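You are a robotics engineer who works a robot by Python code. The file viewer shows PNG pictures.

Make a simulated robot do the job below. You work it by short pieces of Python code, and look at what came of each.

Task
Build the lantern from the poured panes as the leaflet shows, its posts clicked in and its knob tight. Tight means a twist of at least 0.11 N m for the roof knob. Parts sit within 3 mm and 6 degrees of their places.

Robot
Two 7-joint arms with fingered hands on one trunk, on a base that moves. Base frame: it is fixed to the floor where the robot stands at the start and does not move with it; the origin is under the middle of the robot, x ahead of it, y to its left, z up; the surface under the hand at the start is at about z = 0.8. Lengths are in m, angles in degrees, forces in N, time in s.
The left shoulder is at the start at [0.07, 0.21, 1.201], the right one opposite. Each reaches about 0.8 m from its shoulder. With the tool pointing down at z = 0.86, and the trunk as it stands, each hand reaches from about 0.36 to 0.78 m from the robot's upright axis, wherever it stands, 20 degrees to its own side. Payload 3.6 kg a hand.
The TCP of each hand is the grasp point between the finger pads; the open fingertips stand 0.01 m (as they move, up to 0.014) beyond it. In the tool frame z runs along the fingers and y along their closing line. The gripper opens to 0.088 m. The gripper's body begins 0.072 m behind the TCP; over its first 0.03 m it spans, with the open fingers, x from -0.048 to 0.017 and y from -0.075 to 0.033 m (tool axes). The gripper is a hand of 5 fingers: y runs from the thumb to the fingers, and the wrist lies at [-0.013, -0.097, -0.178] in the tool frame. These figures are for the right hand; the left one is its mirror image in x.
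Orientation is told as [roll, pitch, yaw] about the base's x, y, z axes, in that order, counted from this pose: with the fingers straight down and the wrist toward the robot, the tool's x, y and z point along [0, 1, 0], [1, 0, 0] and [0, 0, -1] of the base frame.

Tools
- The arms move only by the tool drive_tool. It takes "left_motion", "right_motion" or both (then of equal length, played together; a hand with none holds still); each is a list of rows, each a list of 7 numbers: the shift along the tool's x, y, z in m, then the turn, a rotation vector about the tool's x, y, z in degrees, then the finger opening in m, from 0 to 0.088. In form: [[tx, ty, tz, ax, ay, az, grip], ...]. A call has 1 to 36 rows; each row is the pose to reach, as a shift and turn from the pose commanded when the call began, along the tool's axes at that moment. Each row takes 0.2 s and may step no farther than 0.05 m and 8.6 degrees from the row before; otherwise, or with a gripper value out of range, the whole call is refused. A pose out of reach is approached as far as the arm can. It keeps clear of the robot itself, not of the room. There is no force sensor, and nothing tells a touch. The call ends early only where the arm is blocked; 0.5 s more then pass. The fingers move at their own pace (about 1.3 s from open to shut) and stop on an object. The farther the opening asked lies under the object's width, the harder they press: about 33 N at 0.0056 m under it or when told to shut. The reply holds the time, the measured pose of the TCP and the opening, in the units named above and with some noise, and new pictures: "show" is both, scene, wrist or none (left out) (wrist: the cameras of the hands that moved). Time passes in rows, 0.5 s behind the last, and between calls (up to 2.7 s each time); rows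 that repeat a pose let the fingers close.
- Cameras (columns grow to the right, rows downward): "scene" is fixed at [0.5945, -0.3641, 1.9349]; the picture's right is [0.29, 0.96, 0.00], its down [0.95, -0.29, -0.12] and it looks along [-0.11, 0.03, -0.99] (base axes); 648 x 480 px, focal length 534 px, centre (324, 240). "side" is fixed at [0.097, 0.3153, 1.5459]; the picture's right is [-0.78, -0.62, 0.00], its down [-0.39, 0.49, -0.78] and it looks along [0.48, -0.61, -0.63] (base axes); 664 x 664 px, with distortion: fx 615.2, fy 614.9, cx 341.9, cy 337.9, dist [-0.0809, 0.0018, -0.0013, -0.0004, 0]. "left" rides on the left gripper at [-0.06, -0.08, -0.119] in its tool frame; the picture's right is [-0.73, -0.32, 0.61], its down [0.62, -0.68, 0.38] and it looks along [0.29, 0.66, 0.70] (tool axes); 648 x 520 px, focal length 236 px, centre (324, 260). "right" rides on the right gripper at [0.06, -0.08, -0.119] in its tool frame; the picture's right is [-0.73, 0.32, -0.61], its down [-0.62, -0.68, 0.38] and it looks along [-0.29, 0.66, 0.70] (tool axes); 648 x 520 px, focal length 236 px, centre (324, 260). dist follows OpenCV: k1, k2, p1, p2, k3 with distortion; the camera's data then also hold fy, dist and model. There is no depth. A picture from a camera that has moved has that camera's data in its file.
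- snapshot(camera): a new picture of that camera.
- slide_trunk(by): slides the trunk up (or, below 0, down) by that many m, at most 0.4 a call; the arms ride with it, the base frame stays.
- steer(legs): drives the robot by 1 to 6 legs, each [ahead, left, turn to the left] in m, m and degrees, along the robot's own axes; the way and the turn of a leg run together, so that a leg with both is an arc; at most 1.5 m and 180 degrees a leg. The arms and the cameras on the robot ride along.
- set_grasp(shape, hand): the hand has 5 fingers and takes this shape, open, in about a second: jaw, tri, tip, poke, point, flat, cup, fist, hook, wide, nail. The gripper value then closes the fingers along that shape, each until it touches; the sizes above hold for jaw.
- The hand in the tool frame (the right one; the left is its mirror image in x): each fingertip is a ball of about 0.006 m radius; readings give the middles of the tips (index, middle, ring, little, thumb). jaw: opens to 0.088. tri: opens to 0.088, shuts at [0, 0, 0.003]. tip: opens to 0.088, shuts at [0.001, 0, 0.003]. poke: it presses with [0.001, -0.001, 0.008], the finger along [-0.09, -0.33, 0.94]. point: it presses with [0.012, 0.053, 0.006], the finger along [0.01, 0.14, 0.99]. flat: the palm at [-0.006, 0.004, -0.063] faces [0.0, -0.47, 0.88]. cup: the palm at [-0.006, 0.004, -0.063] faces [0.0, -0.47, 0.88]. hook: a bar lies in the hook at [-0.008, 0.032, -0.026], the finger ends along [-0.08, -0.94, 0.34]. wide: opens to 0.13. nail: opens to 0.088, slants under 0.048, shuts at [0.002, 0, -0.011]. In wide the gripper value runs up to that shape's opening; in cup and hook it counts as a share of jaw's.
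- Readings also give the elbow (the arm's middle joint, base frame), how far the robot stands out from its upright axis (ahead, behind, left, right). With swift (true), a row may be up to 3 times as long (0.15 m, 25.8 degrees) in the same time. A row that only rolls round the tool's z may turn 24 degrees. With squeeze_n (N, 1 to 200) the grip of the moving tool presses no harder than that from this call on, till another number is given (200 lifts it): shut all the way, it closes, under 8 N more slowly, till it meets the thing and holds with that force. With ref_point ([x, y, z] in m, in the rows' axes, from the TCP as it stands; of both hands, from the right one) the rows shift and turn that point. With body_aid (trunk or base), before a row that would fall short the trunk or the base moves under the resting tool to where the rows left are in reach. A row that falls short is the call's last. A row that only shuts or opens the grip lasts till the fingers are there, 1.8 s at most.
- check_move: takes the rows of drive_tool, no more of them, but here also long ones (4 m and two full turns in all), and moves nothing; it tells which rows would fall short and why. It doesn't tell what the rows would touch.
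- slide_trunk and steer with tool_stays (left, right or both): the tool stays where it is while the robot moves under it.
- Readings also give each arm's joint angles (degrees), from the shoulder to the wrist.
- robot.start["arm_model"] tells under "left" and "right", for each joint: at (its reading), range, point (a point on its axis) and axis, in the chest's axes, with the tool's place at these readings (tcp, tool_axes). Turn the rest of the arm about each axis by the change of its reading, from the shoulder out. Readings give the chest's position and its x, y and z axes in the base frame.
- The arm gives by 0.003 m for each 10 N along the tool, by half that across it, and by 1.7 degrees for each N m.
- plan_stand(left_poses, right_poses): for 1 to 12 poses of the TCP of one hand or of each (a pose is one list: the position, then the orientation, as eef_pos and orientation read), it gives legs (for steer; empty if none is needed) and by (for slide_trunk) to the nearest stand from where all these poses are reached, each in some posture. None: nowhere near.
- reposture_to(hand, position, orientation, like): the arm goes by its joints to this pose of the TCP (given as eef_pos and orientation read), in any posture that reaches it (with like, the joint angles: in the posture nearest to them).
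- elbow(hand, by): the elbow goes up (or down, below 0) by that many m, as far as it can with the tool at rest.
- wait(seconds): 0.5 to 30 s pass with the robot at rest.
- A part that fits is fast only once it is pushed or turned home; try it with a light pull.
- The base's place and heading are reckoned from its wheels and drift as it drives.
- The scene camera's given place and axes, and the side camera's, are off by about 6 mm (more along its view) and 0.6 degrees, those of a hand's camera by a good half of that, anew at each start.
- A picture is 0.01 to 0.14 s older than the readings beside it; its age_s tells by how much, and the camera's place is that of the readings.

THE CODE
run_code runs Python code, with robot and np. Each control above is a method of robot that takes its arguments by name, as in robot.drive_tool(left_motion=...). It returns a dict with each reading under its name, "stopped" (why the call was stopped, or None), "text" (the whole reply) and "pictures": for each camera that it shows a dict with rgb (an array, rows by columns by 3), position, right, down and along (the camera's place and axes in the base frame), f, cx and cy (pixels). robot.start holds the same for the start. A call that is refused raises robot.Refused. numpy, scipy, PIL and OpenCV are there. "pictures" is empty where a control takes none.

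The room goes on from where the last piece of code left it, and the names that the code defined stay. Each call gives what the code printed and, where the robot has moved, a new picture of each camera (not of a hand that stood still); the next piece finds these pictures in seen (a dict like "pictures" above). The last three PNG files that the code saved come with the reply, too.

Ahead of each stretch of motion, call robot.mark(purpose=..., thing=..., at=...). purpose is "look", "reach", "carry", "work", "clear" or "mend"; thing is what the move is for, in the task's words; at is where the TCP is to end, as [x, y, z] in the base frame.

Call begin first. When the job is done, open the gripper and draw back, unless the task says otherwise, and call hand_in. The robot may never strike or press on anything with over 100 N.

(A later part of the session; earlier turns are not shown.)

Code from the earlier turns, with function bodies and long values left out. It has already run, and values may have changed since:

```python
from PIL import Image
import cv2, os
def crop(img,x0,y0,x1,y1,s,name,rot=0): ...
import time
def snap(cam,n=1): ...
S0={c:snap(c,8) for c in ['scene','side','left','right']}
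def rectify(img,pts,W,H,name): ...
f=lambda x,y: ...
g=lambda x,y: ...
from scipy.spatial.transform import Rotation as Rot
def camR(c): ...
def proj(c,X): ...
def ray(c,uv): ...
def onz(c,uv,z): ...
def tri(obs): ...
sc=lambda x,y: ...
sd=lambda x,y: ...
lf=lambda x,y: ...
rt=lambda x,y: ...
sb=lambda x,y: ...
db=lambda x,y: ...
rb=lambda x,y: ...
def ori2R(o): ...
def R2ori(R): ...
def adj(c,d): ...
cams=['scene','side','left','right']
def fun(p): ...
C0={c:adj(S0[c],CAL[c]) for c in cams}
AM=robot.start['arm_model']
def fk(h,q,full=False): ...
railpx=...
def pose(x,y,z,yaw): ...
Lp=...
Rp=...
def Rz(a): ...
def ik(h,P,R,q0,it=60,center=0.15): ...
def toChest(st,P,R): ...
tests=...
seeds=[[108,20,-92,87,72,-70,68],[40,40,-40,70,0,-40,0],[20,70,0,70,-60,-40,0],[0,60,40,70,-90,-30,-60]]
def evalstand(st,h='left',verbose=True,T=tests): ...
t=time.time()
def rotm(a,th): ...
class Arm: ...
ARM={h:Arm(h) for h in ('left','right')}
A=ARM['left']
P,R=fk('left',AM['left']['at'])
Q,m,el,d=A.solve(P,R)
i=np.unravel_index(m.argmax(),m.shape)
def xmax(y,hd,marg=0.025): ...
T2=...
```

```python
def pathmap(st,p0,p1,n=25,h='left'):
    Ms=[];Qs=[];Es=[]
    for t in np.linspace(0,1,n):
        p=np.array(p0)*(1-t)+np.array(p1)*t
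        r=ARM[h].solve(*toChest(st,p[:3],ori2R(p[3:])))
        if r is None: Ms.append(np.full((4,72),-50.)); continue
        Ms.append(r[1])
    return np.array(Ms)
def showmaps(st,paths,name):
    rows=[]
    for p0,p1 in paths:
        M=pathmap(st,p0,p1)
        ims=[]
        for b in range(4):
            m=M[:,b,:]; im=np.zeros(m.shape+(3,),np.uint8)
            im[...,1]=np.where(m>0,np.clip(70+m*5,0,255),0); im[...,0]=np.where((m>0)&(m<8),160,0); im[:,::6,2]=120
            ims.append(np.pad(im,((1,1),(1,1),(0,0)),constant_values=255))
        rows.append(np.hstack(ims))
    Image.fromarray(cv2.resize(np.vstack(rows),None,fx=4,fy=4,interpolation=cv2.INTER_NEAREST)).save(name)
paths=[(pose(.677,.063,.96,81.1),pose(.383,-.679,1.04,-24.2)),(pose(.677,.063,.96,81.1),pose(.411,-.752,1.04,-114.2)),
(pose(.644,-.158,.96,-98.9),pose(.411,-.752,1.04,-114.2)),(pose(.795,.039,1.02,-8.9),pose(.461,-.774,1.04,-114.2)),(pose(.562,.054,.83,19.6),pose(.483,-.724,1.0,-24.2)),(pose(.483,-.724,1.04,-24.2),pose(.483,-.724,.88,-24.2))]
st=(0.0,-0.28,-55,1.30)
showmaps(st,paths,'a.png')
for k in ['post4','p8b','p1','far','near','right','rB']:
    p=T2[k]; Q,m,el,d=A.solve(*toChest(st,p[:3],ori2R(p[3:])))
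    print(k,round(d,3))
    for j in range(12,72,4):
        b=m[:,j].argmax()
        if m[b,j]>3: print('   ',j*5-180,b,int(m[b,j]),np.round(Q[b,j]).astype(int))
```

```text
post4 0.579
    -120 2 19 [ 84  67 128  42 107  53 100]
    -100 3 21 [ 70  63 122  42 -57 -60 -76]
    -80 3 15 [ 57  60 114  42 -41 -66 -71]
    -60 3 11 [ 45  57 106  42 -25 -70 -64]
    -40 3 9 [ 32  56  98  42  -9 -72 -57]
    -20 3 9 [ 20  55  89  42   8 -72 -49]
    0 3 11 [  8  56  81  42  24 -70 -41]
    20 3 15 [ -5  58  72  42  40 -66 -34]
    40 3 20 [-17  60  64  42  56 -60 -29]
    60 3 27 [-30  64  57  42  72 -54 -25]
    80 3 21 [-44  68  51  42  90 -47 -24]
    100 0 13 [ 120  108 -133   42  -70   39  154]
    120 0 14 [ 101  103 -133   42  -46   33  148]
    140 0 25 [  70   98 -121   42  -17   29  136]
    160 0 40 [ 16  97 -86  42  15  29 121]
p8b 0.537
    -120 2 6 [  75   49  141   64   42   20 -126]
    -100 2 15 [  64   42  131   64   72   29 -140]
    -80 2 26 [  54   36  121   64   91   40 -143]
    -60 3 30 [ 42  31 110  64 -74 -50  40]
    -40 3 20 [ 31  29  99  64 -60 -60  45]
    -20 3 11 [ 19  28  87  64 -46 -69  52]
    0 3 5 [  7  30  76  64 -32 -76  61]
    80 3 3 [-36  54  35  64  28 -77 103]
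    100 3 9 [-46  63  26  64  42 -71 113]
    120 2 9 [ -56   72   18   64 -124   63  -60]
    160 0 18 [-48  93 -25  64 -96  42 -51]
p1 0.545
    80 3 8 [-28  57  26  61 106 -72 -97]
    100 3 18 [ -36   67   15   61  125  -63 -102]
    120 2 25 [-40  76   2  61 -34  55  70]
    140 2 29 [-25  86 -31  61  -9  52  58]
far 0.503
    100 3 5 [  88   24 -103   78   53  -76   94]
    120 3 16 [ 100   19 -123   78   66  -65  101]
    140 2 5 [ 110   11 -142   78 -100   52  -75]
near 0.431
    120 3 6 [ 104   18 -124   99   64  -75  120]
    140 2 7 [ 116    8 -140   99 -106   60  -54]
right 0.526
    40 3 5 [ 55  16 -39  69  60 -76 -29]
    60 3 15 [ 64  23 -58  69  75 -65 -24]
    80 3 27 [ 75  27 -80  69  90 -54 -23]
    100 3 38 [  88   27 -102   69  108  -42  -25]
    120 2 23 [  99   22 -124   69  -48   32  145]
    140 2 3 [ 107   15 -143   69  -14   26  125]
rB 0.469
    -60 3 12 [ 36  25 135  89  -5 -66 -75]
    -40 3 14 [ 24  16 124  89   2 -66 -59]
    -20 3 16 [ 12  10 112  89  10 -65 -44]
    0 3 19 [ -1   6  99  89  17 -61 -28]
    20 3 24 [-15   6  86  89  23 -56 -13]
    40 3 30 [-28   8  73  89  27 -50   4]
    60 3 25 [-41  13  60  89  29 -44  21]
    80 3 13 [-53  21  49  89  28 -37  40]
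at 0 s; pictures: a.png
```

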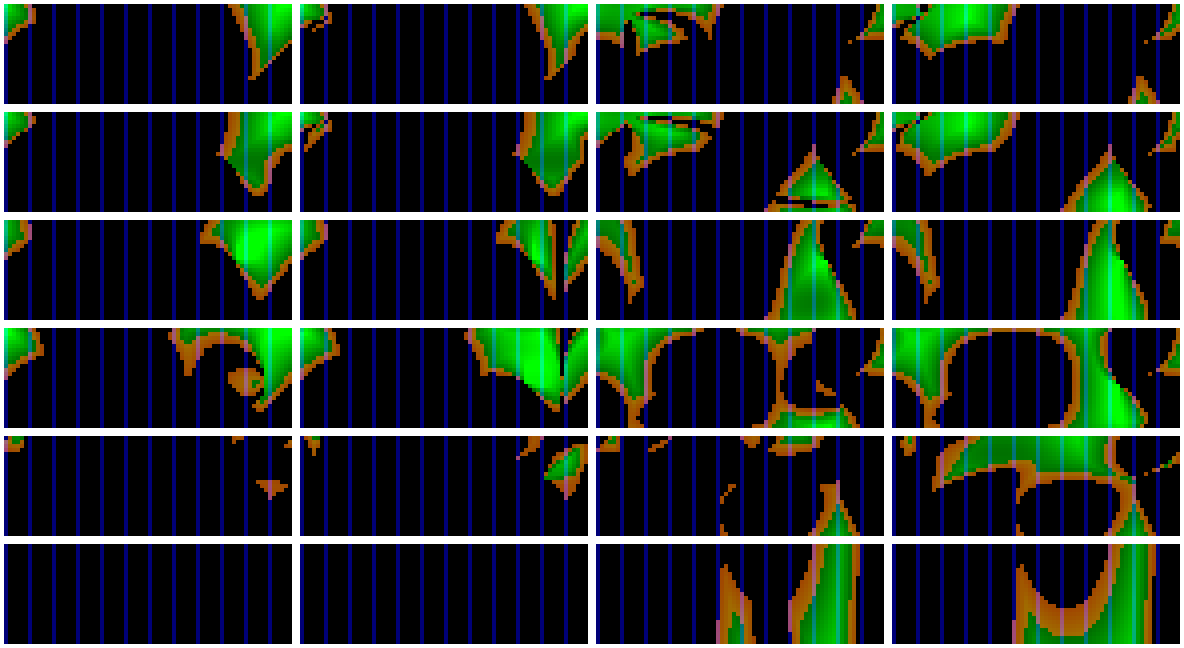

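```python
T3={'post4':pose(.795,.039,.99,-8.9),'post4b':pose(.795,.039,.99,81.1),'p8':pose(.662,.065,.87,81.1),'p8h':pose(.662,.065,.96,81.1),'p1':pose(.63,-.156,.96,81.1),
 'rB':pose(.562,.054,.815,19.6),'rC':pose(.727,-.14,.815,7),'rD':pose(.72,-.318,.815,-23.5),
 'hfr':pose(.461,-.774,.96,-24.2),'far':pose(.489,-.71,1.04,-24.2),'farl':pose(.489,-.71,.88,-24.2),'near':pose(.389,-.665,1.04,-24.2),'nearl':pose(.389,-.665,.88,-24.2),
 'right':pose(.425,-.758,1.04,-114.2),'rightl':pose(.425,-.758,.88,-114.2),'left':pose(.47,-.658,1.04,-114.2),'right66':pose(.397,-.746,1.04,65.8),'right66l':pose(.397,-.746,.88,65.8),'left66':pose(.442,-.646,1.04,65.8)}
B=ARM['right']
print(' '*22,list(T3))
for hd in (-6,10,25,40,55):
  for y in (0.05,-0.02,-0.09,-0.16):
    for z in (1.2,1.3,1.38):
        st=(xmax(y,hd),y,hd,z); row=[]
        for k,p in T3.items():
            r=B.solve(*toChest(st,p[:3],ori2R(p[3:])))
            row.append(-99 if r is None else int(r[1].max()))
        if sum(v==-99 for v in row[2:-3])<=0: print(np.round(st,2),row)
```

```text
['post4', 'post4b', 'p8', 'p8h', 'p1', 'rB', 'rC', 'rD', 'hfr', 'far', 'farl', 'near', 'nearl', 'right', 'rightl', 'left', 'right66', 'right66l', 'left66']
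[ 0.09 -0.02 -6.    1.2 ] [-99, -99, 15, 20, 32, 24, 39, 34, 38, 41, 51, 34, 45, 35, 38, 26, -99, -99, -9]
[ 0.05 -0.02 10.    1.2 ] [16, -99, 38, 35, 31, 25, 40, 35, 42, 37, 45, 24, 33, 38, 36, 38, -99, -99, -14]
[ 0.05 -0.02 10.    1.3 ] [-99, -99, 28, 39, 37, 31, 46, 45, 24, 43, 39, 32, 49, 37, 28, 39, -99, -99, -8]
[ 0.05 -0.09 10.    1.2 ] [-99, -99, 23, 29, 35, 26, 38, 30, 38, 33, 44, 26, 29, 38, 38, 31, -24, -99, 3]
[ 0.03 -0.02 25.    1.2 ] [23, -99, 42, 37, 28, 22, 41, 38, 19, 26, 46, 18, 36, 38, 40, 43, -99, -99, -99]
[ 0.03 -0.09 25.    1.2 ] [16, -99, 41, 37, 32, 23, 38, 32, 33, 26, 36, 19, 29, 39, 38, 43, -99, -99, -1]
[ 0.03 -0.09 25.    1.3 ] [-99, -99, 32, 41, 42, 29, 48, 42, 47, 34, 53, 24, 44, 40, 31, 40, -99, -99, 5]
[ 0.02 -0.16 25.    1.2 ] [-99, -99, 30, 34, 35, 25, 36, 28, 31, 28, 31, 22, 28, 41, 37, 37, -7, 1, 11]
[ 0.02 -0.09 40.    1.2 ] [20, -99, 44, 37, 41, 20, 40, 36, 17, 24, 31, 16, 19, 35, 44, 38, -99, -99, -11]
[ 0.02 -0.09 40.    1.3 ] [26, -99, 50, 45, 45, 26, 50, 47, 27, 28, 37, 18, 24, 43, 39, 44, -99, -99, -4]
[ 0.01 -0.16 40.    1.2 ] [20, -99, 43, 38, 32, 22, 36, 28, 26, 21, 36, 13, 28, 40, 41, 40, -20, -99, 4]
[ 0.01 -0.16 40.    1.3 ] [-99, -99, 39, 44, 46, 28, 46, 40, 28, 29, 40, 24, 26, 45, 47, 41, -14, -99, 12]
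[ 0.02 -0.16 55.    1.2 ] [22, 23, 46, 39, 37, 17, 38, 43, 8, 6, 14, -1, 14, 32, 36, 41, -99, -99, -5]
[ 0.02 -0.16 55.    1.3 ] [24, -99, 53, 48, 44, 24, 48, 45, 22, 9, 29, 8, 20, 47, 37, 47, -99, -99, 2]
[ 0.02 -0.16 55.    1.38] [31, -99, 42, 54, 32, 32, 50, 50, 26, 16, 33, 15, 26, 39, 31, 39, -99, -99, 3]
at 0 s; pictures: none, as the robot has not moved
```

```python
def showmaps(st,paths,name,h='right'):
    rows=[]
    for p0,p1 in paths:
        M=pathmap(st,p0,p1,h=h)
        ims=[]
        for b in range(4):
            m=M[:,b,:]; im=np.zeros(m.shape+(3,),np.uint8)
            im[...,1]=np.where(m>0,np.clip(70+m*5,0,255),0); im[...,0]=np.where((m>0)&(m<8),160,0); im[:,::6,2]=120
            ims.append(np.pad(im,((1,1),(1,1),(0,0)),constant_values=255))
        rows.append(np.hstack(ims))
    Image.fromarray(cv2.resize(np.vstack(rows),None,fx=4,fy=4,interpolation=cv2.INTER_NEAREST)).save(name)
paths=[(T3['p8h'],T3['near']),(T3['p8h'],T3['right']),(T3['post4'],T3['hfr']),(T3['rB'],T3['far']),(T3['rD'],T3['left']),(T3['p8h'],T3['p8']),(T3['near'],T3['nearl']),(T3['right'],T3['rightl'])]
st=(0.035,-0.06,25,1.23)
showmaps(st,paths,'a.png')
P,R=fk('right',AM['right']['at']); Q,m,el,d=B.solve(P,R)
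i=np.unravel_index(np.abs(Q-np.array(AM['right']['at'])).sum(2).argmin(),m.shape); print('start',i[0],i[1]*5-180)
for k in ['post4','p8','p1','far','nearl','right','left','rB']:
    p=T3[k]; Q,m,el,d=B.solve(*toChest(st,p[:3],ori2R(p[3:])))
    print(k,round(d,3))
    for j in range(0,72,4):
        b=m[:,j].argmax()
        if m[b,j]>8: print('   ',j*5-180,b,int(m[b,j]),np.round(Q[b,j]).astype(int),np.round(Rz(st[2])@el[j]+[st[0],st[1],st[3]],2))
```

```text
start 3 -65
post4 0.579
    -120 2 24 [  94   15 -121   42 -100   56 -109] [ 0.48 -0.15  1.24]
    -100 2 17 [  87   18 -101   42 -118   63 -111] [ 0.48 -0.15  1.21]
    -80 2 11 [  80   18  -80   42 -134   69 -116] [ 0.48 -0.16  1.18]
    20 2 9 [  64   -9   18   42  142   71 -151] [ 0.43 -0.07  1.12]
    40 2 8 [  68  -15   37   42  125   66 -156] [ 0.42 -0.04  1.14]
p8 0.543
    -120 2 23 [  86   29 -123   62  -40   28  126] [ 0.49 -0.22  1.2 ]
    -100 3 44 [  75   33 -100   62  113  -37  -42] [ 0.48 -0.24  1.16]
    -80 3 34 [ 64  33 -77  62  94 -47 -38] [ 0.47 -0.24  1.12]
    -60 2 23 [  53   29  -54   62 -103   57  141] [ 0.45 -0.24  1.08]
    -40 2 13 [  45   21  -33   62 -118   67  137] [ 0.43 -0.21  1.04]
p1 0.454
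    -140 0 14 [-51 128  10  93  -4  30  90] [ 0.44 -0.37  1.33]
    -100 2 33 [  85   73 -101   93  -63   47  129] [ 0.41 -0.43  1.22]
    -80 2 19 [ 42  69 -45  93 -80  61 135] [ 0.39 -0.43  1.15]
    140 2 8 [113   0 137  93  91  73  37] [ 0.46 -0.11  1.33]
far 0.507
    -180 0 21 [  0 125 -91  76  52  30  98] [ 0.3  -0.46  1.38]
    -160 0 21 [ 21 126 -92  76  15  23 121] [ 0.25 -0.49  1.37]
    -140 0 20 [ 42 126 -92  76 -29  25 152] [ 0.2  -0.51  1.35]
    -120 1 20 [ 62 126 -93  76 120 -34 -10] [ 0.17 -0.52  1.3 ]
    -100 1 19 [ 82 127 -93  76  99 -46  -3] [ 0.15 -0.53  1.25]
    -80 1 19 [102 128 -92  76  83 -58  -3] [ 0.15 -0.52  1.2 ]
    -60 1 10 [121 128 -92  76  69 -70  -6] [ 0.17 -0.52  1.14]
    120 2 14 [118  54  92  76 106  67  88] [ 0.42 -0.4   1.3 ]
    140 2 26 [139  55  91  76  92  54  86] [ 0.39 -0.42  1.35]
    160 0 21 [-20 125 -90  76  75  42  88] [ 0.35 -0.44  1.37]
nearl 0.464
    -180 0 31 [  24  114 -116   90   97   28   38] [ 0.26 -0.51  1.32]
    -160 0 22 [  50  121 -124   90   83   14   38] [ 0.2  -0.52  1.31]
    -140 0 18 [  69  129 -126   90  -27    3  135] [ 0.14 -0.52  1.28]
    -120 1 10 [  86  137 -124   90   93  -17    1] [ 0.09 -0.51  1.23]
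    -60 3 16 [-49  25  75  90  62 -58 -14] [ 0.07 -0.45  1.05]
    -40 2 10 [ -34   23   84   90 -128   71  157] [ 0.11 -0.42  1.01]
    120 2 12 [ 96  63 121  90 126  68  58] [ 0.41 -0.43  1.23]
    140 2 25 [128  69 107  90 116  56  50] [ 0.37 -0.46  1.28]
    160 0 37 [-13 110 -96  90 107  42  43] [ 0.32 -0.49  1.31]
right 0.519
    -180 0 23 [ -9 124 -79  72 -50  40 -89] [ 0.33 -0.45  1.38]
    -160 0 25 [ 11 122 -80  72 -72  51 -80] [ 0.28 -0.48  1.37]
    -140 0 18 [ 33 120 -82  72 -89  63 -78] [ 0.24 -0.5   1.34]
    60 2 9 [  62   49   87   72  102   72 -157] [ 0.43 -0.38  1.15]
    80 3 20 [ 79  49  91  72 -94 -60  22] [ 0.45 -0.37  1.2 ]
    100 3 32 [  97   49   94   72 -112  -48   25] [ 0.45 -0.37  1.25]
    120 3 28 [ 114   50   97   72 -135  -38   35] [ 0.44 -0.38  1.3 ]
    140 2 37 [ 132   52   99   72   14   33 -127] [ 0.41 -0.4   1.34]
    160 0 20 [ -29  126  -79   72  -21   33 -105] [ 0.37 -0.43  1.37]
left 0.466
    -180 0 12 [-19 135 -65  90 -57  41 -69] [ 0.35 -0.4   1.41]
    -160 0 18 [  0 129 -64  90 -76  54 -62] [ 0.3  -0.45  1.4 ]
    -140 0 12 [ 22 123 -67  90 -91  69 -60] [ 0.26 -0.48  1.37]
    80 3 19 [ 81  29  88  90 -96 -62  24] [ 0.49 -0.27  1.19]
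    100 3 33 [  96   30   95   90 -113  -48   28] [ 0.49 -0.27  1.26]
    120 2 32 [ 112   32  102   90   44   36 -140] [ 0.47 -0.29  1.32]
    140 2 39 [ 128   35  108   90   10   29 -116] [ 0.44 -0.32  1.37]
    160 2 25 [144  40 112  90 -28  31 -87] [ 0.4  -0.36  1.4 ]
rB 0.44
    -120 3 15 [  86   26 -131   97   31  -53  114] [ 0.49 -0.2   1.19]
    -100 3 20 [  72   33 -110   97   27  -61   98] [ 0.48 -0.25  1.14]
    -80 3 14 [ 54  36 -87  97  21 -67  82] [ 0.45 -0.27  1.08]
    -60 3 9 [ 37  32 -63  97  13 -71  66] [ 0.4  -0.27  1.02]
    0 3 8 [ 10  -2 -13  97 -12 -72  19] [ 0.25 -0.17  0.93]
at 0 s; pictures: a.png
```

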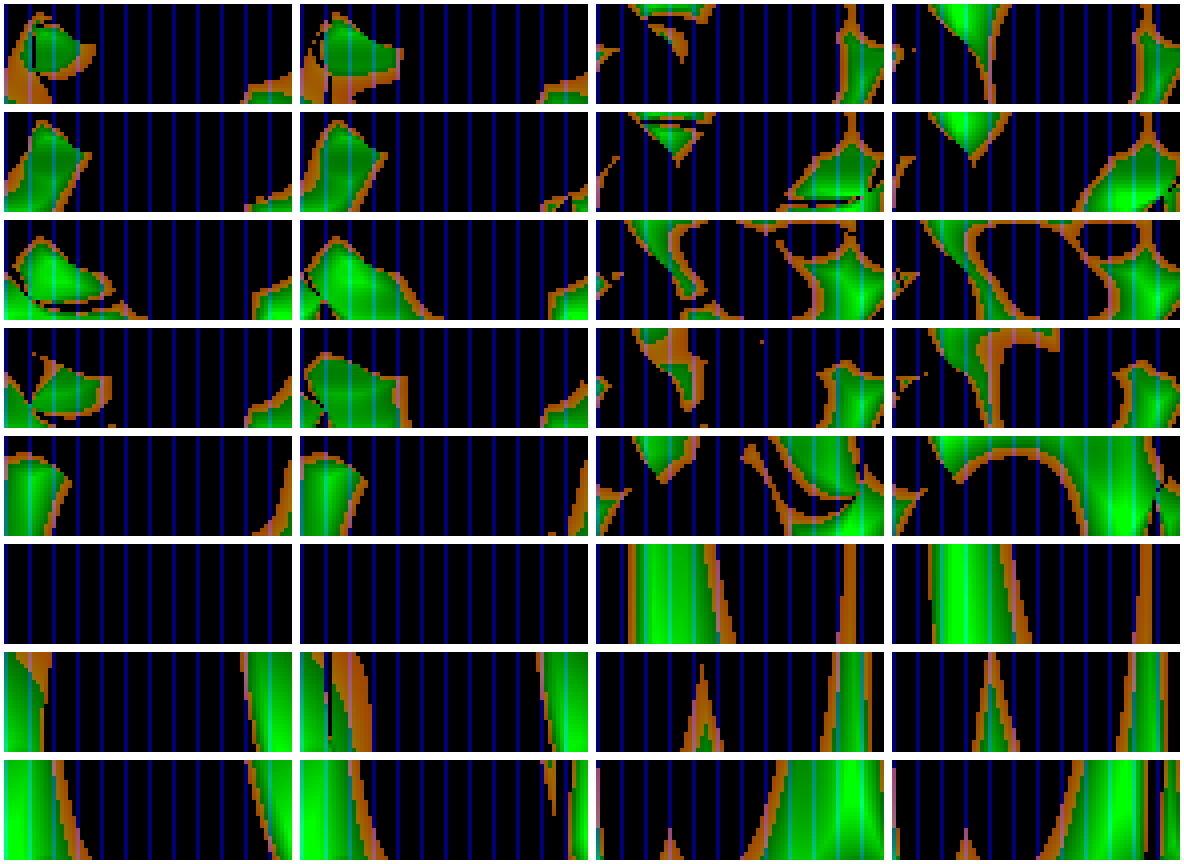

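```python
ps=[robot.snapshot(camera='right')['pictures']['right'] for i in range(4)]
print(np.array([np.r_[p['position'],p['along']] for p in ps]))
# base corner outline in the right camera
for z in (0.03,0.08,0.15):
    print(z,[onz(C0['right'],(x/3,200+y/3),z)[:2] for x,y in [(0,447),(70,490),(93,545),(70,610),(0,680)]])
# shelves: side camera edge lines with right camera lines
def line3(c1,a1,b1,c2,a2,b2):
    n=np.cross(ray(c2,a2),ray(c2,b2)); out=[]
    for uv in (a1,b1):
        v=ray(c1,uv); t=(c2['position']-c1['position'])@n/(v@n); out.append(c1['position']+t*v)
    return out
s3=lambda x,y:(300+x/3,330+y/3); r3=lambda x,y:(x/3,200+y/3)
for X in line3(C0['side'],s3(672,503),s3(265,935),C0['right'],r3(0,102),r3(715,625)): print('low shelf',X,X[0]-0.376-0.107*X[1])
print('foot',onz(C0['side'],s3(660,541),0),onz(C0['right'],r3(718,632),0))
for k in ['post4','p8']:
  for st in [(0.035,-0.06,25,1.2),(0.03,-0.04,25,1.2),(0.03,-0.06,30,1.2),(0.02,-0.05,30,1.2),(0.02,-0.07,35,1.2)]:
    pass
TT=dict(T3); TT['post4']=pose(.795,.041,.96,-8.9); TT['post4b']=pose(.795,.041,1.0,-8.9); TT['hfr']=pose(.461,-.774,.96,-24.2)
for st in [(0.035,-0.06,25,1.2),(0.03,-0.04,25,1.2),(0.025,-0.06,30,1.2),(0.02,-0.05,30,1.2),(0.02,-0.07,35,1.2),(0.045,-0.04,18,1.2)]:
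    row=[]
    for k in ['post4','post4b','p8','rB','hfr','farl','far','nearl','rightl','right']:
        p=TT[k]; r=B.solve(*toChest(st,p[:3],ori2R(p[3:])))
        row.append((k,None) if r is None else (k,int(r[1].max()),round(r[3],3)))
    print(st,round(xmax(st[1],st[2],0)-st[0],3),[tuple(float(v) if not isinstance(v,str) and v is not None else v for v in r) for r in row])
```

```text
[[ 0.2593 -0.3973  1.2348  0.6555 -0.2903 -0.6973]
 [ 0.2593 -0.3973  1.2348  0.6555 -0.2903 -0.6973]
 [ 0.2593 -0.3973  1.2348  0.6555 -0.2903 -0.6973]
 [ 0.2593 -0.3973  1.2348  0.6555 -0.2903 -0.6973]]
0.03 [array([ 0.2188, -0.0528]), array([ 0.2114, -0.1262]), array([ 0.1807, -0.1808]), array([ 0.1312, -0.2118]), array([ 0.071 , -0.2151])]
0.08 [array([ 0.2203, -0.067 ]), array([ 0.2132, -0.1374]), array([ 0.1838, -0.1897]), array([ 0.1364, -0.2194]), array([ 0.0787, -0.2226])]
0.15 [array([ 0.2225, -0.0869]), array([ 0.2158, -0.153 ]), array([ 0.1882, -0.2022]), array([ 0.1436, -0.2301]), array([ 0.0894, -0.2332])]
low shelf [ 0.3623 -0.8639  0.0545] 0.07874995172144597
low shelf [ 0.4231 -0.261   0.0828] 0.07502095029028182
foot [ 0.3607 -0.8575  0.    ] [ 0.3663 -0.8493  0.    ]
(0.035, -0.06, 25, 1.2) 0.019 [('post4', 24.0, 0.58), ('post4b', 21.0, 0.577), ('p8', 42.0, 0.533), ('rB', 21.0, 0.425), ('hfr', 37.0, 0.56), ('farl', 39.0, 0.527), ('far', 25.0, 0.508), ('nearl', 32.0, 0.454), ('rightl', 41.0, 0.538), ('right', 38.0, 0.519)]
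(0.03, -0.04, 25, 1.2) 0.026 [('post4', 25.0, 0.576), ('post4b', 22.0, 0.573), ('p8', 41.0, 0.531), ('rB', 22.0, 0.418), ('hfr', 35.0, 0.58), ('farl', 42.0, 0.547), ('far', 24.0, 0.528), ('nearl', 34.0, 0.474), ('rightl', 42.0, 0.557), ('right', 38.0, 0.539)]
(0.025, -0.06, 30, 1.2) 0.025 [('post4', 24.0, 0.571), ('post4b', 21.0, 0.568), ('p8', 42.0, 0.525), ('rB', 21.0, 0.415), ('hfr', 28.0, 0.572), ('farl', 42.0, 0.538), ('far', 24.0, 0.519), ('nearl', 34.0, 0.466), ('rightl', 43.0, 0.548), ('right', 34.0, 0.529)]
(0.02, -0.05, 30, 1.2) 0.031 [('post4', 24.0, 0.571), ('post4b', 22.0, 0.568), ('p8', 42.0, 0.527), ('rB', 22.0, 0.414), ('hfr', 29.0, 0.583), ('farl', 44.0, 0.548), ('far', 25.0, 0.53), ('nearl', 35.0, 0.476), ('rightl', 45.0, 0.559), ('right', 35.0, 0.54)]
(0.02, -0.07, 35, 1.2) 0.027 [('post4', 23.0, 0.563), ('post4b', 21.0, 0.56), ('p8', 43.0, 0.517), ('rB', 20.0, 0.408), ('hfr', 23.0, 0.574), ('farl', 37.0, 0.539), ('far', 26.0, 0.52), ('nearl', 27.0, 0.468), ('rightl', 44.0, 0.548), ('right', 34.0, 0.53)]
(0.045, -0.04, 18, 1.2) 0.018 [('post4', 25.0, 0.588), ('post4b', 22.0, 0.585), ('p8', 41.0, 0.542), ('rB', 23.0, 0.431), ('hfr', 39.0, 0.566), ('farl', 42.0, 0.534), ('far', 28.0, 0.515), ('nearl', 32.0, 0.459), ('rightl', 37.0, 0.546), ('right', 40.0, 0.527)]
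at 0 s; pictures: none, as the robot has not moved
```

```python
def maximin(st,wps,h='right',n=14,step=22):
    V=None;Qp=None
    for a,b in zip(wps[:-1],wps[1:]):
        for t in np.linspace(0,1,n):
            p=np.array(a)*(1-t)+np.array(b)*t
            r=ARM[h].solve(*toChest(st,p[:3],ori2R(p[3:])))
            if r is None: return -99
            Q=r[0].reshape(-1,7); m=r[1].ravel(); ok=m>0; Q=Q[ok]; m=m[ok]
            if len(m)==0: return -1
            if V is None: V=m
            else:
                Dm=np.abs(Q[:,None]-Qp[None]).max(2)
                V=np.minimum(m,np.where(Dm<step,V[None],-2).max(1))
            # self motion
            Ds=np.abs(Q[:,None]-Q[None]).max(2)<step
            for _ in range(4): V=np.minimum(m,np.where(Ds,V[None],-2).max(1))
            Qp=Q
    return int(V.max())
hi=lambda p,z:p[:2]+[z]+p[3:]
RT={'post4':[TT['post4'],TT['post4b'],hi(TT['hfr'],1.03),TT['hfr']],
'p8near':[TT['p8'],TT['p8h'],TT['near'],TT['nearl']],'p8far':[TT['p8'],TT['p8h'],TT['far'],TT['farl']],
'p8right':[TT['p8'],TT['p8h'],pose(.53,-.4,1.04,-15),TT['right'],TT['rightl']],'p1left':[TT['p1'],pose(.53,-.4,1.04,-15),TT['left'],hi(TT['left'],.88)],
'rBfar':[TT['rB'],hi(TT['rB'],.93),TT['far'],TT['farl']],'p8left66':[TT['p8'],TT['p8h'],TT['left66'],hi(TT['left66'],.88)],'p8right66':[TT['p8'],TT['p8h'],TT['right66'],TT['right66l']]}
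print(list(RT))
for x,y,hd in [(0.10,-0.02,-6),(0.11,-0.06,0),(0.09,-0.02,8),(0.10,-0.08,10),(0.08,-0.05,18),(0.09,-0.12,20),(0.08,-0.18,30)]:
    for z in (1.2,1.28):
        print((x,y,hd,z),[maximin((x,y,hd,z),w) for w in RT.values()])
```

```text
['post4', 'p8near', 'p8far', 'p8right', 'p1left', 'rBfar', 'p8left66', 'p8right66']
(0.1, -0.02, -6, 1.2) [-99, 14, 19, -2, -2, 10, -1, -1]
(0.1, -0.02, -6, 1.28) [-99, -2, 7, -2, -2, 17, -1, -1]
(0.11, -0.06, 0, 1.2) [-99, 7, 19, -2, 2, 4, 2, -1]
(0.11, -0.06, 0, 1.28) [-99, 10, 17, 2, -2, 9, 6, -99]
(0.09, -0.02, 8, 1.2) [-2, 11, 21, 11, 12, 4, -1, -1]
(0.09, -0.02, 8, 1.28) [-2, 11, 20, 13, 6, 6, -1, -99]
(0.1, -0.08, 10, 1.2) [-2, 2, 15, 3, 3, -99, 4, -1]
(0.1, -0.08, 10, 1.28) [-99, 5, 18, 4, 4, 4, 11, -1]
(0.08, -0.05, 18, 1.2) [7, 1, 18, 5, 7, -99, -1, -1]
(0.08, -0.05, 18, 1.28) [-2, 8, 19, 8, 8, 5, -1, -1]
(0.09, -0.12, 20, 1.2) [-2, -99, 9, -99, -99, -99, 4, -1]
(0.09, -0.12, 20, 1.28) [-2, 0, 12, -99, -99, -99, 10, -1]
(0.08, -0.18, 30, 1.2) [-2, -99, -2, -99, -99, -99, 3, -1]
(0.08, -0.18, 30, 1.28) [-99, -99, 6, -99, -99, -99, 8, -2]
at 0 s; pictures: none, as the robot has not moved
```

```python
v=lambda yaw,z=1.0:pose(.57,-.40,z,yaw)
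RT={'post4':[TT['post4'],TT['post4b'],v(-15,1.04),hi(TT['hfr'],1.0),TT['hfr']],
'p8near':[TT['p8'],TT['p8h'],v(20),TT['near'],TT['nearl']],'p8far':[TT['p8'],TT['p8h'],v(20),TT['far'],TT['farl']],
'p8right':[TT['p8'],TT['p8h'],v(-15),TT['right'],TT['rightl']],'p1left':[TT['p1'],v(-15),TT['left'],hi(TT['left'],.88)],
'rBfar':[TT['rB'],hi(TT['rB'],.9),v(0,.93),TT['far'],TT['farl']]}
print(list(RT))
for hd in (-5,5,15,25,35):
    a=np.radians(hd); x=0.195-0.0676*np.cos(a)-0.21*np.sin(a); y=-0.21-0.0676*np.sin(a)+0.21*np.cos(a)
    for z in (1.2,1.26):
        print(np.round((x,y,hd,z),3),[maximin((x,y,hd,z),w,step=28) for w in RT.values()])
```

```text
['post4', 'p8near', 'p8far', 'p8right', 'p1left', 'rBfar']
[ 0.146  0.005 -5.     1.2  ] [7, 25, 25, 5, 12, 12]
[ 0.146  0.005 -5.     1.26 ] [13, 27, 28, -2, -2, 18]
[ 0.109 -0.007  5.     1.2  ] [2, 18, 25, 13, 17, 12]
[ 0.109 -0.007  5.     1.26 ] [15, 20, 17, 15, 3, 18]
[ 0.075 -0.025 15.     1.2  ] [6, 8, 25, 17, 18, 12]
[ 0.075 -0.025 15.     1.26 ] [13, 14, 20, 19, 21, 18]
[ 0.045 -0.048 25.     1.2  ] [2, 2, 16, 16, 16, 12]
[ 0.045 -0.048 25.     1.26 ] [5, 13, 20, 20, 21, 18]
[ 0.019 -0.077 35.     1.2  ] [9, 9, 9, 9, 12, 10]
[ 0.019 -0.077 35.     1.26 ] [9, 13, 16, 14, 17, 18]
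at 0 s; pictures: none, as the robot has not moved
```

```python
LAST={}
def rd(r):
    global LAST
    LAST=r
    return r
def show(r,h='right'):
    print('t',r['clock'],'stop',r['stopped'],h,np.array(r[h+'_eef_pos']),r[h+'_orientation'],'w',r[h+'_width'],'q',r[h+'_joint angles'],'chestz',r['chest position'][2])
robot.mark(purpose='reach',thing='candle',at=[0.723,-0.239,0.83])
r=rd(robot.steer(legs=[[0.0713,-0.0397,15]]))
print(r['text'])
r=rd(robot.slide_trunk(by=0.055))
print(r['text'])
```

```text
clock: 1.7
left_eef_pos: [0.6392, 0.1431, 1.15]
left_orientation: [0.1, 0.3, 14.9]
left_width: 0.0875
left_shape: jaw
left_fingertips: [[-0.005, 0.0485, 0.0023], [0.0086, 0.0505, 0.0028], [0.0228, 0.0493, 0.0002], [0.0359, 0.0481, -0.0165], [-0.0002, -0.0496, 0.0009]]
left_joint angles: [108.6, 20.7, -92.0, 87.5, 73.0, -81.0, 68.4]
left_elbow: [0.3378, 0.3424, 1.2946]
right_eef_pos: [0.5226, -0.3837, 1.1154]
right_orientation: [0.1, 0.1, 15.0]
right_width: 0.0877
right_shape: jaw
right_fingertips: [[0.0045, 0.0486, 0.002], [-0.0087, 0.0505, 0.0026], [-0.0229, 0.0502, -0.0001], [-0.0363, 0.0477, -0.0154], [-0.0003, -0.0504, 0.0016]]
right_joint angles: [-63.6, 66.5, 91.6, 126.2, 88.6, -81.0, 12.9]
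right_elbow: [0.1898, -0.5208, 1.1596]
trunk travel left (down, up): [-0.737, 0.203]
robot x, y, heading: [0.0749, -0.0292, 15.1]
stands out: [0.654, 0.267, 0.352, 0.561]
chest position: [0.0787, -0.0306, 1.2006]
chest axes: [[0.9661, 0.2581, -0.0031], [-0.2581, 0.9661, 0.0014], [0.0033, -0.0006, 1.0]]
clock: 3.0
left_eef_pos: [0.6385, 0.1417, 1.2058]
left_orientation: [0.1, 0.2, 14.9]
left_width: 0.0875
left_shape: jaw
left_fingertips: [[-0.005, 0.0485, 0.0023], [0.0086, 0.0505, 0.0028], [0.0228, 0.0493, 0.0002], [0.0359, 0.0481, -0.0165], [-0.0002, -0.0496, 0.0009]]
left_joint angles: [108.7, 20.7, -92.0, 87.5, 73.1, -81.0, 68.5]
left_elbow: [0.3395, 0.3422, 1.3499]
right_eef_pos: [0.5221, -0.3842, 1.1693]
right_orientation: [0.1, 0.0, 14.9]
right_width: 0.0877
right_shape: jaw
right_fingertips: [[0.0045, 0.0486, 0.002], [-0.0087, 0.0505, 0.0026], [-0.0229, 0.0502, -0.0001], [-0.0363, 0.0477, -0.0154], [-0.0003, -0.0504, 0.0016]]
right_joint angles: [-63.1, 66.7, 91.4, 126.0, 88.6, -81.4, 12.8]
right_elbow: [0.192, -0.5198, 1.2139]
trunk travel left (down, up): [-0.792, 0.148]
robot x, y, heading: [0.0749, -0.0292, 15.1]
stands out: [0.653, 0.267, 0.352, 0.561]
chest position: [0.0776, -0.0298, 1.2544]
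chest axes: [[0.9661, 0.258, -0.002], [-0.258, 0.9661, 0.0014], [0.0023, -0.0008, 1.0]]
at 3 s; pictures: scene, right, left, side
```

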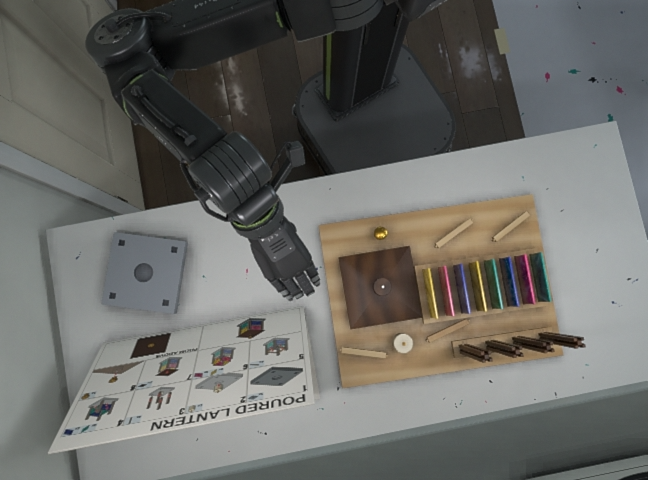

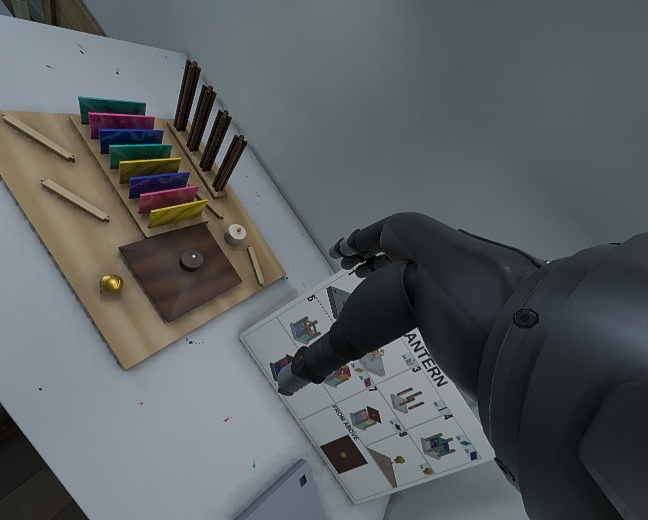

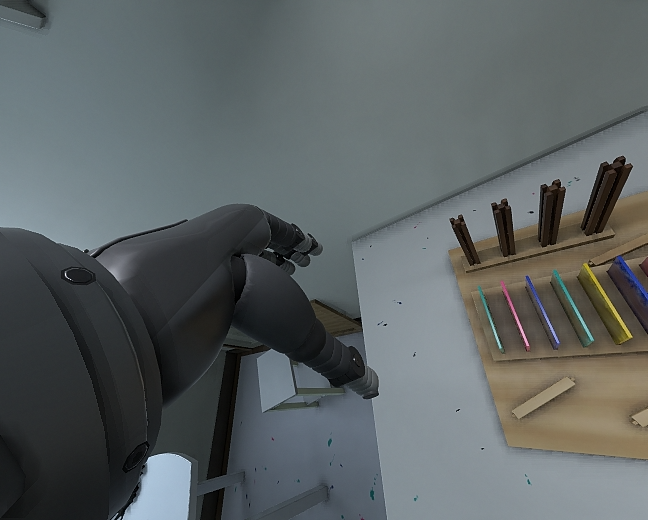

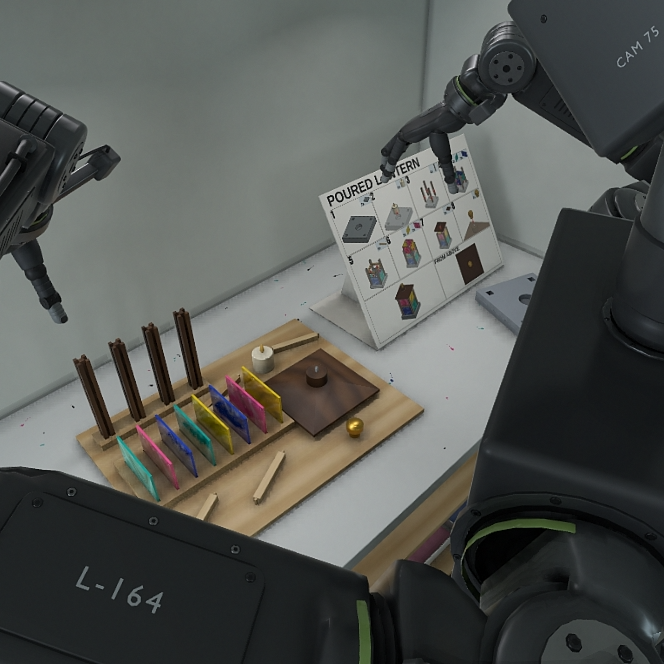

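```python
VIEWS={}
def grab(name,cams=('right',),n=6):
    out={}
    for c in cams:
        q=snap(c,n); q['cam']=c; q['name']=name+'_'+c
        if c in('left','right'):
            q['tcp']=np.array(LAST[c+'_eef_pos']); q['ori']=np.array(LAST[c+'_orientation'])
        VIEWS[q['name']]=q; out[c]=q
    return out
for c in cams:
    S0[c]['cam']=c; S0[c]['name']='s0_'+c; VIEWS['s0_'+c]=S0[c]
G=grab('v1',('right','left','side','scene'))
def zoom(v,x0,y0,x1,y1,s,gain=1.0,gamma=1.0):
    f=v['f32']; H,W=f.shape[:2]
    M=np.array([[1/s,0,x0+0.5/s-0.5],[0,1/s,y0+0.5/s-0.5]])
    c=cv2.warpAffine(f,M,(int((x1-x0)*s),int((y1-y0)*s)),flags=cv2.INTER_CUBIC|cv2.WARP_INVERSE_MAP)
    return np.clip(255*(np.clip(c,0,255)/255)**gamma*gain,0,255).astype(np.uint8)
def save(im,name): Image.fromarray(im).save(name)
save(zoom(G['left'],440,145,648,275,7,1,0.6),'a.png')
save(zoom(G['right'],300,370,490,500,6),'b.png')
for v in (G['right'],G['left']): print(v['position'],v['along'],v['age_s'])
print(seen['right']['position'])
```

```text
[ 0.4307 -0.3476  1.2897] [ 0.7077 -0.1102 -0.6979] 0.047
[0.5768 0.0646 1.3237] [ 0.5582  0.4501 -0.6969] 0.023
[ 0.4307 -0.3476  1.2897]
at 3 s; pictures: a.png, b.png
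```

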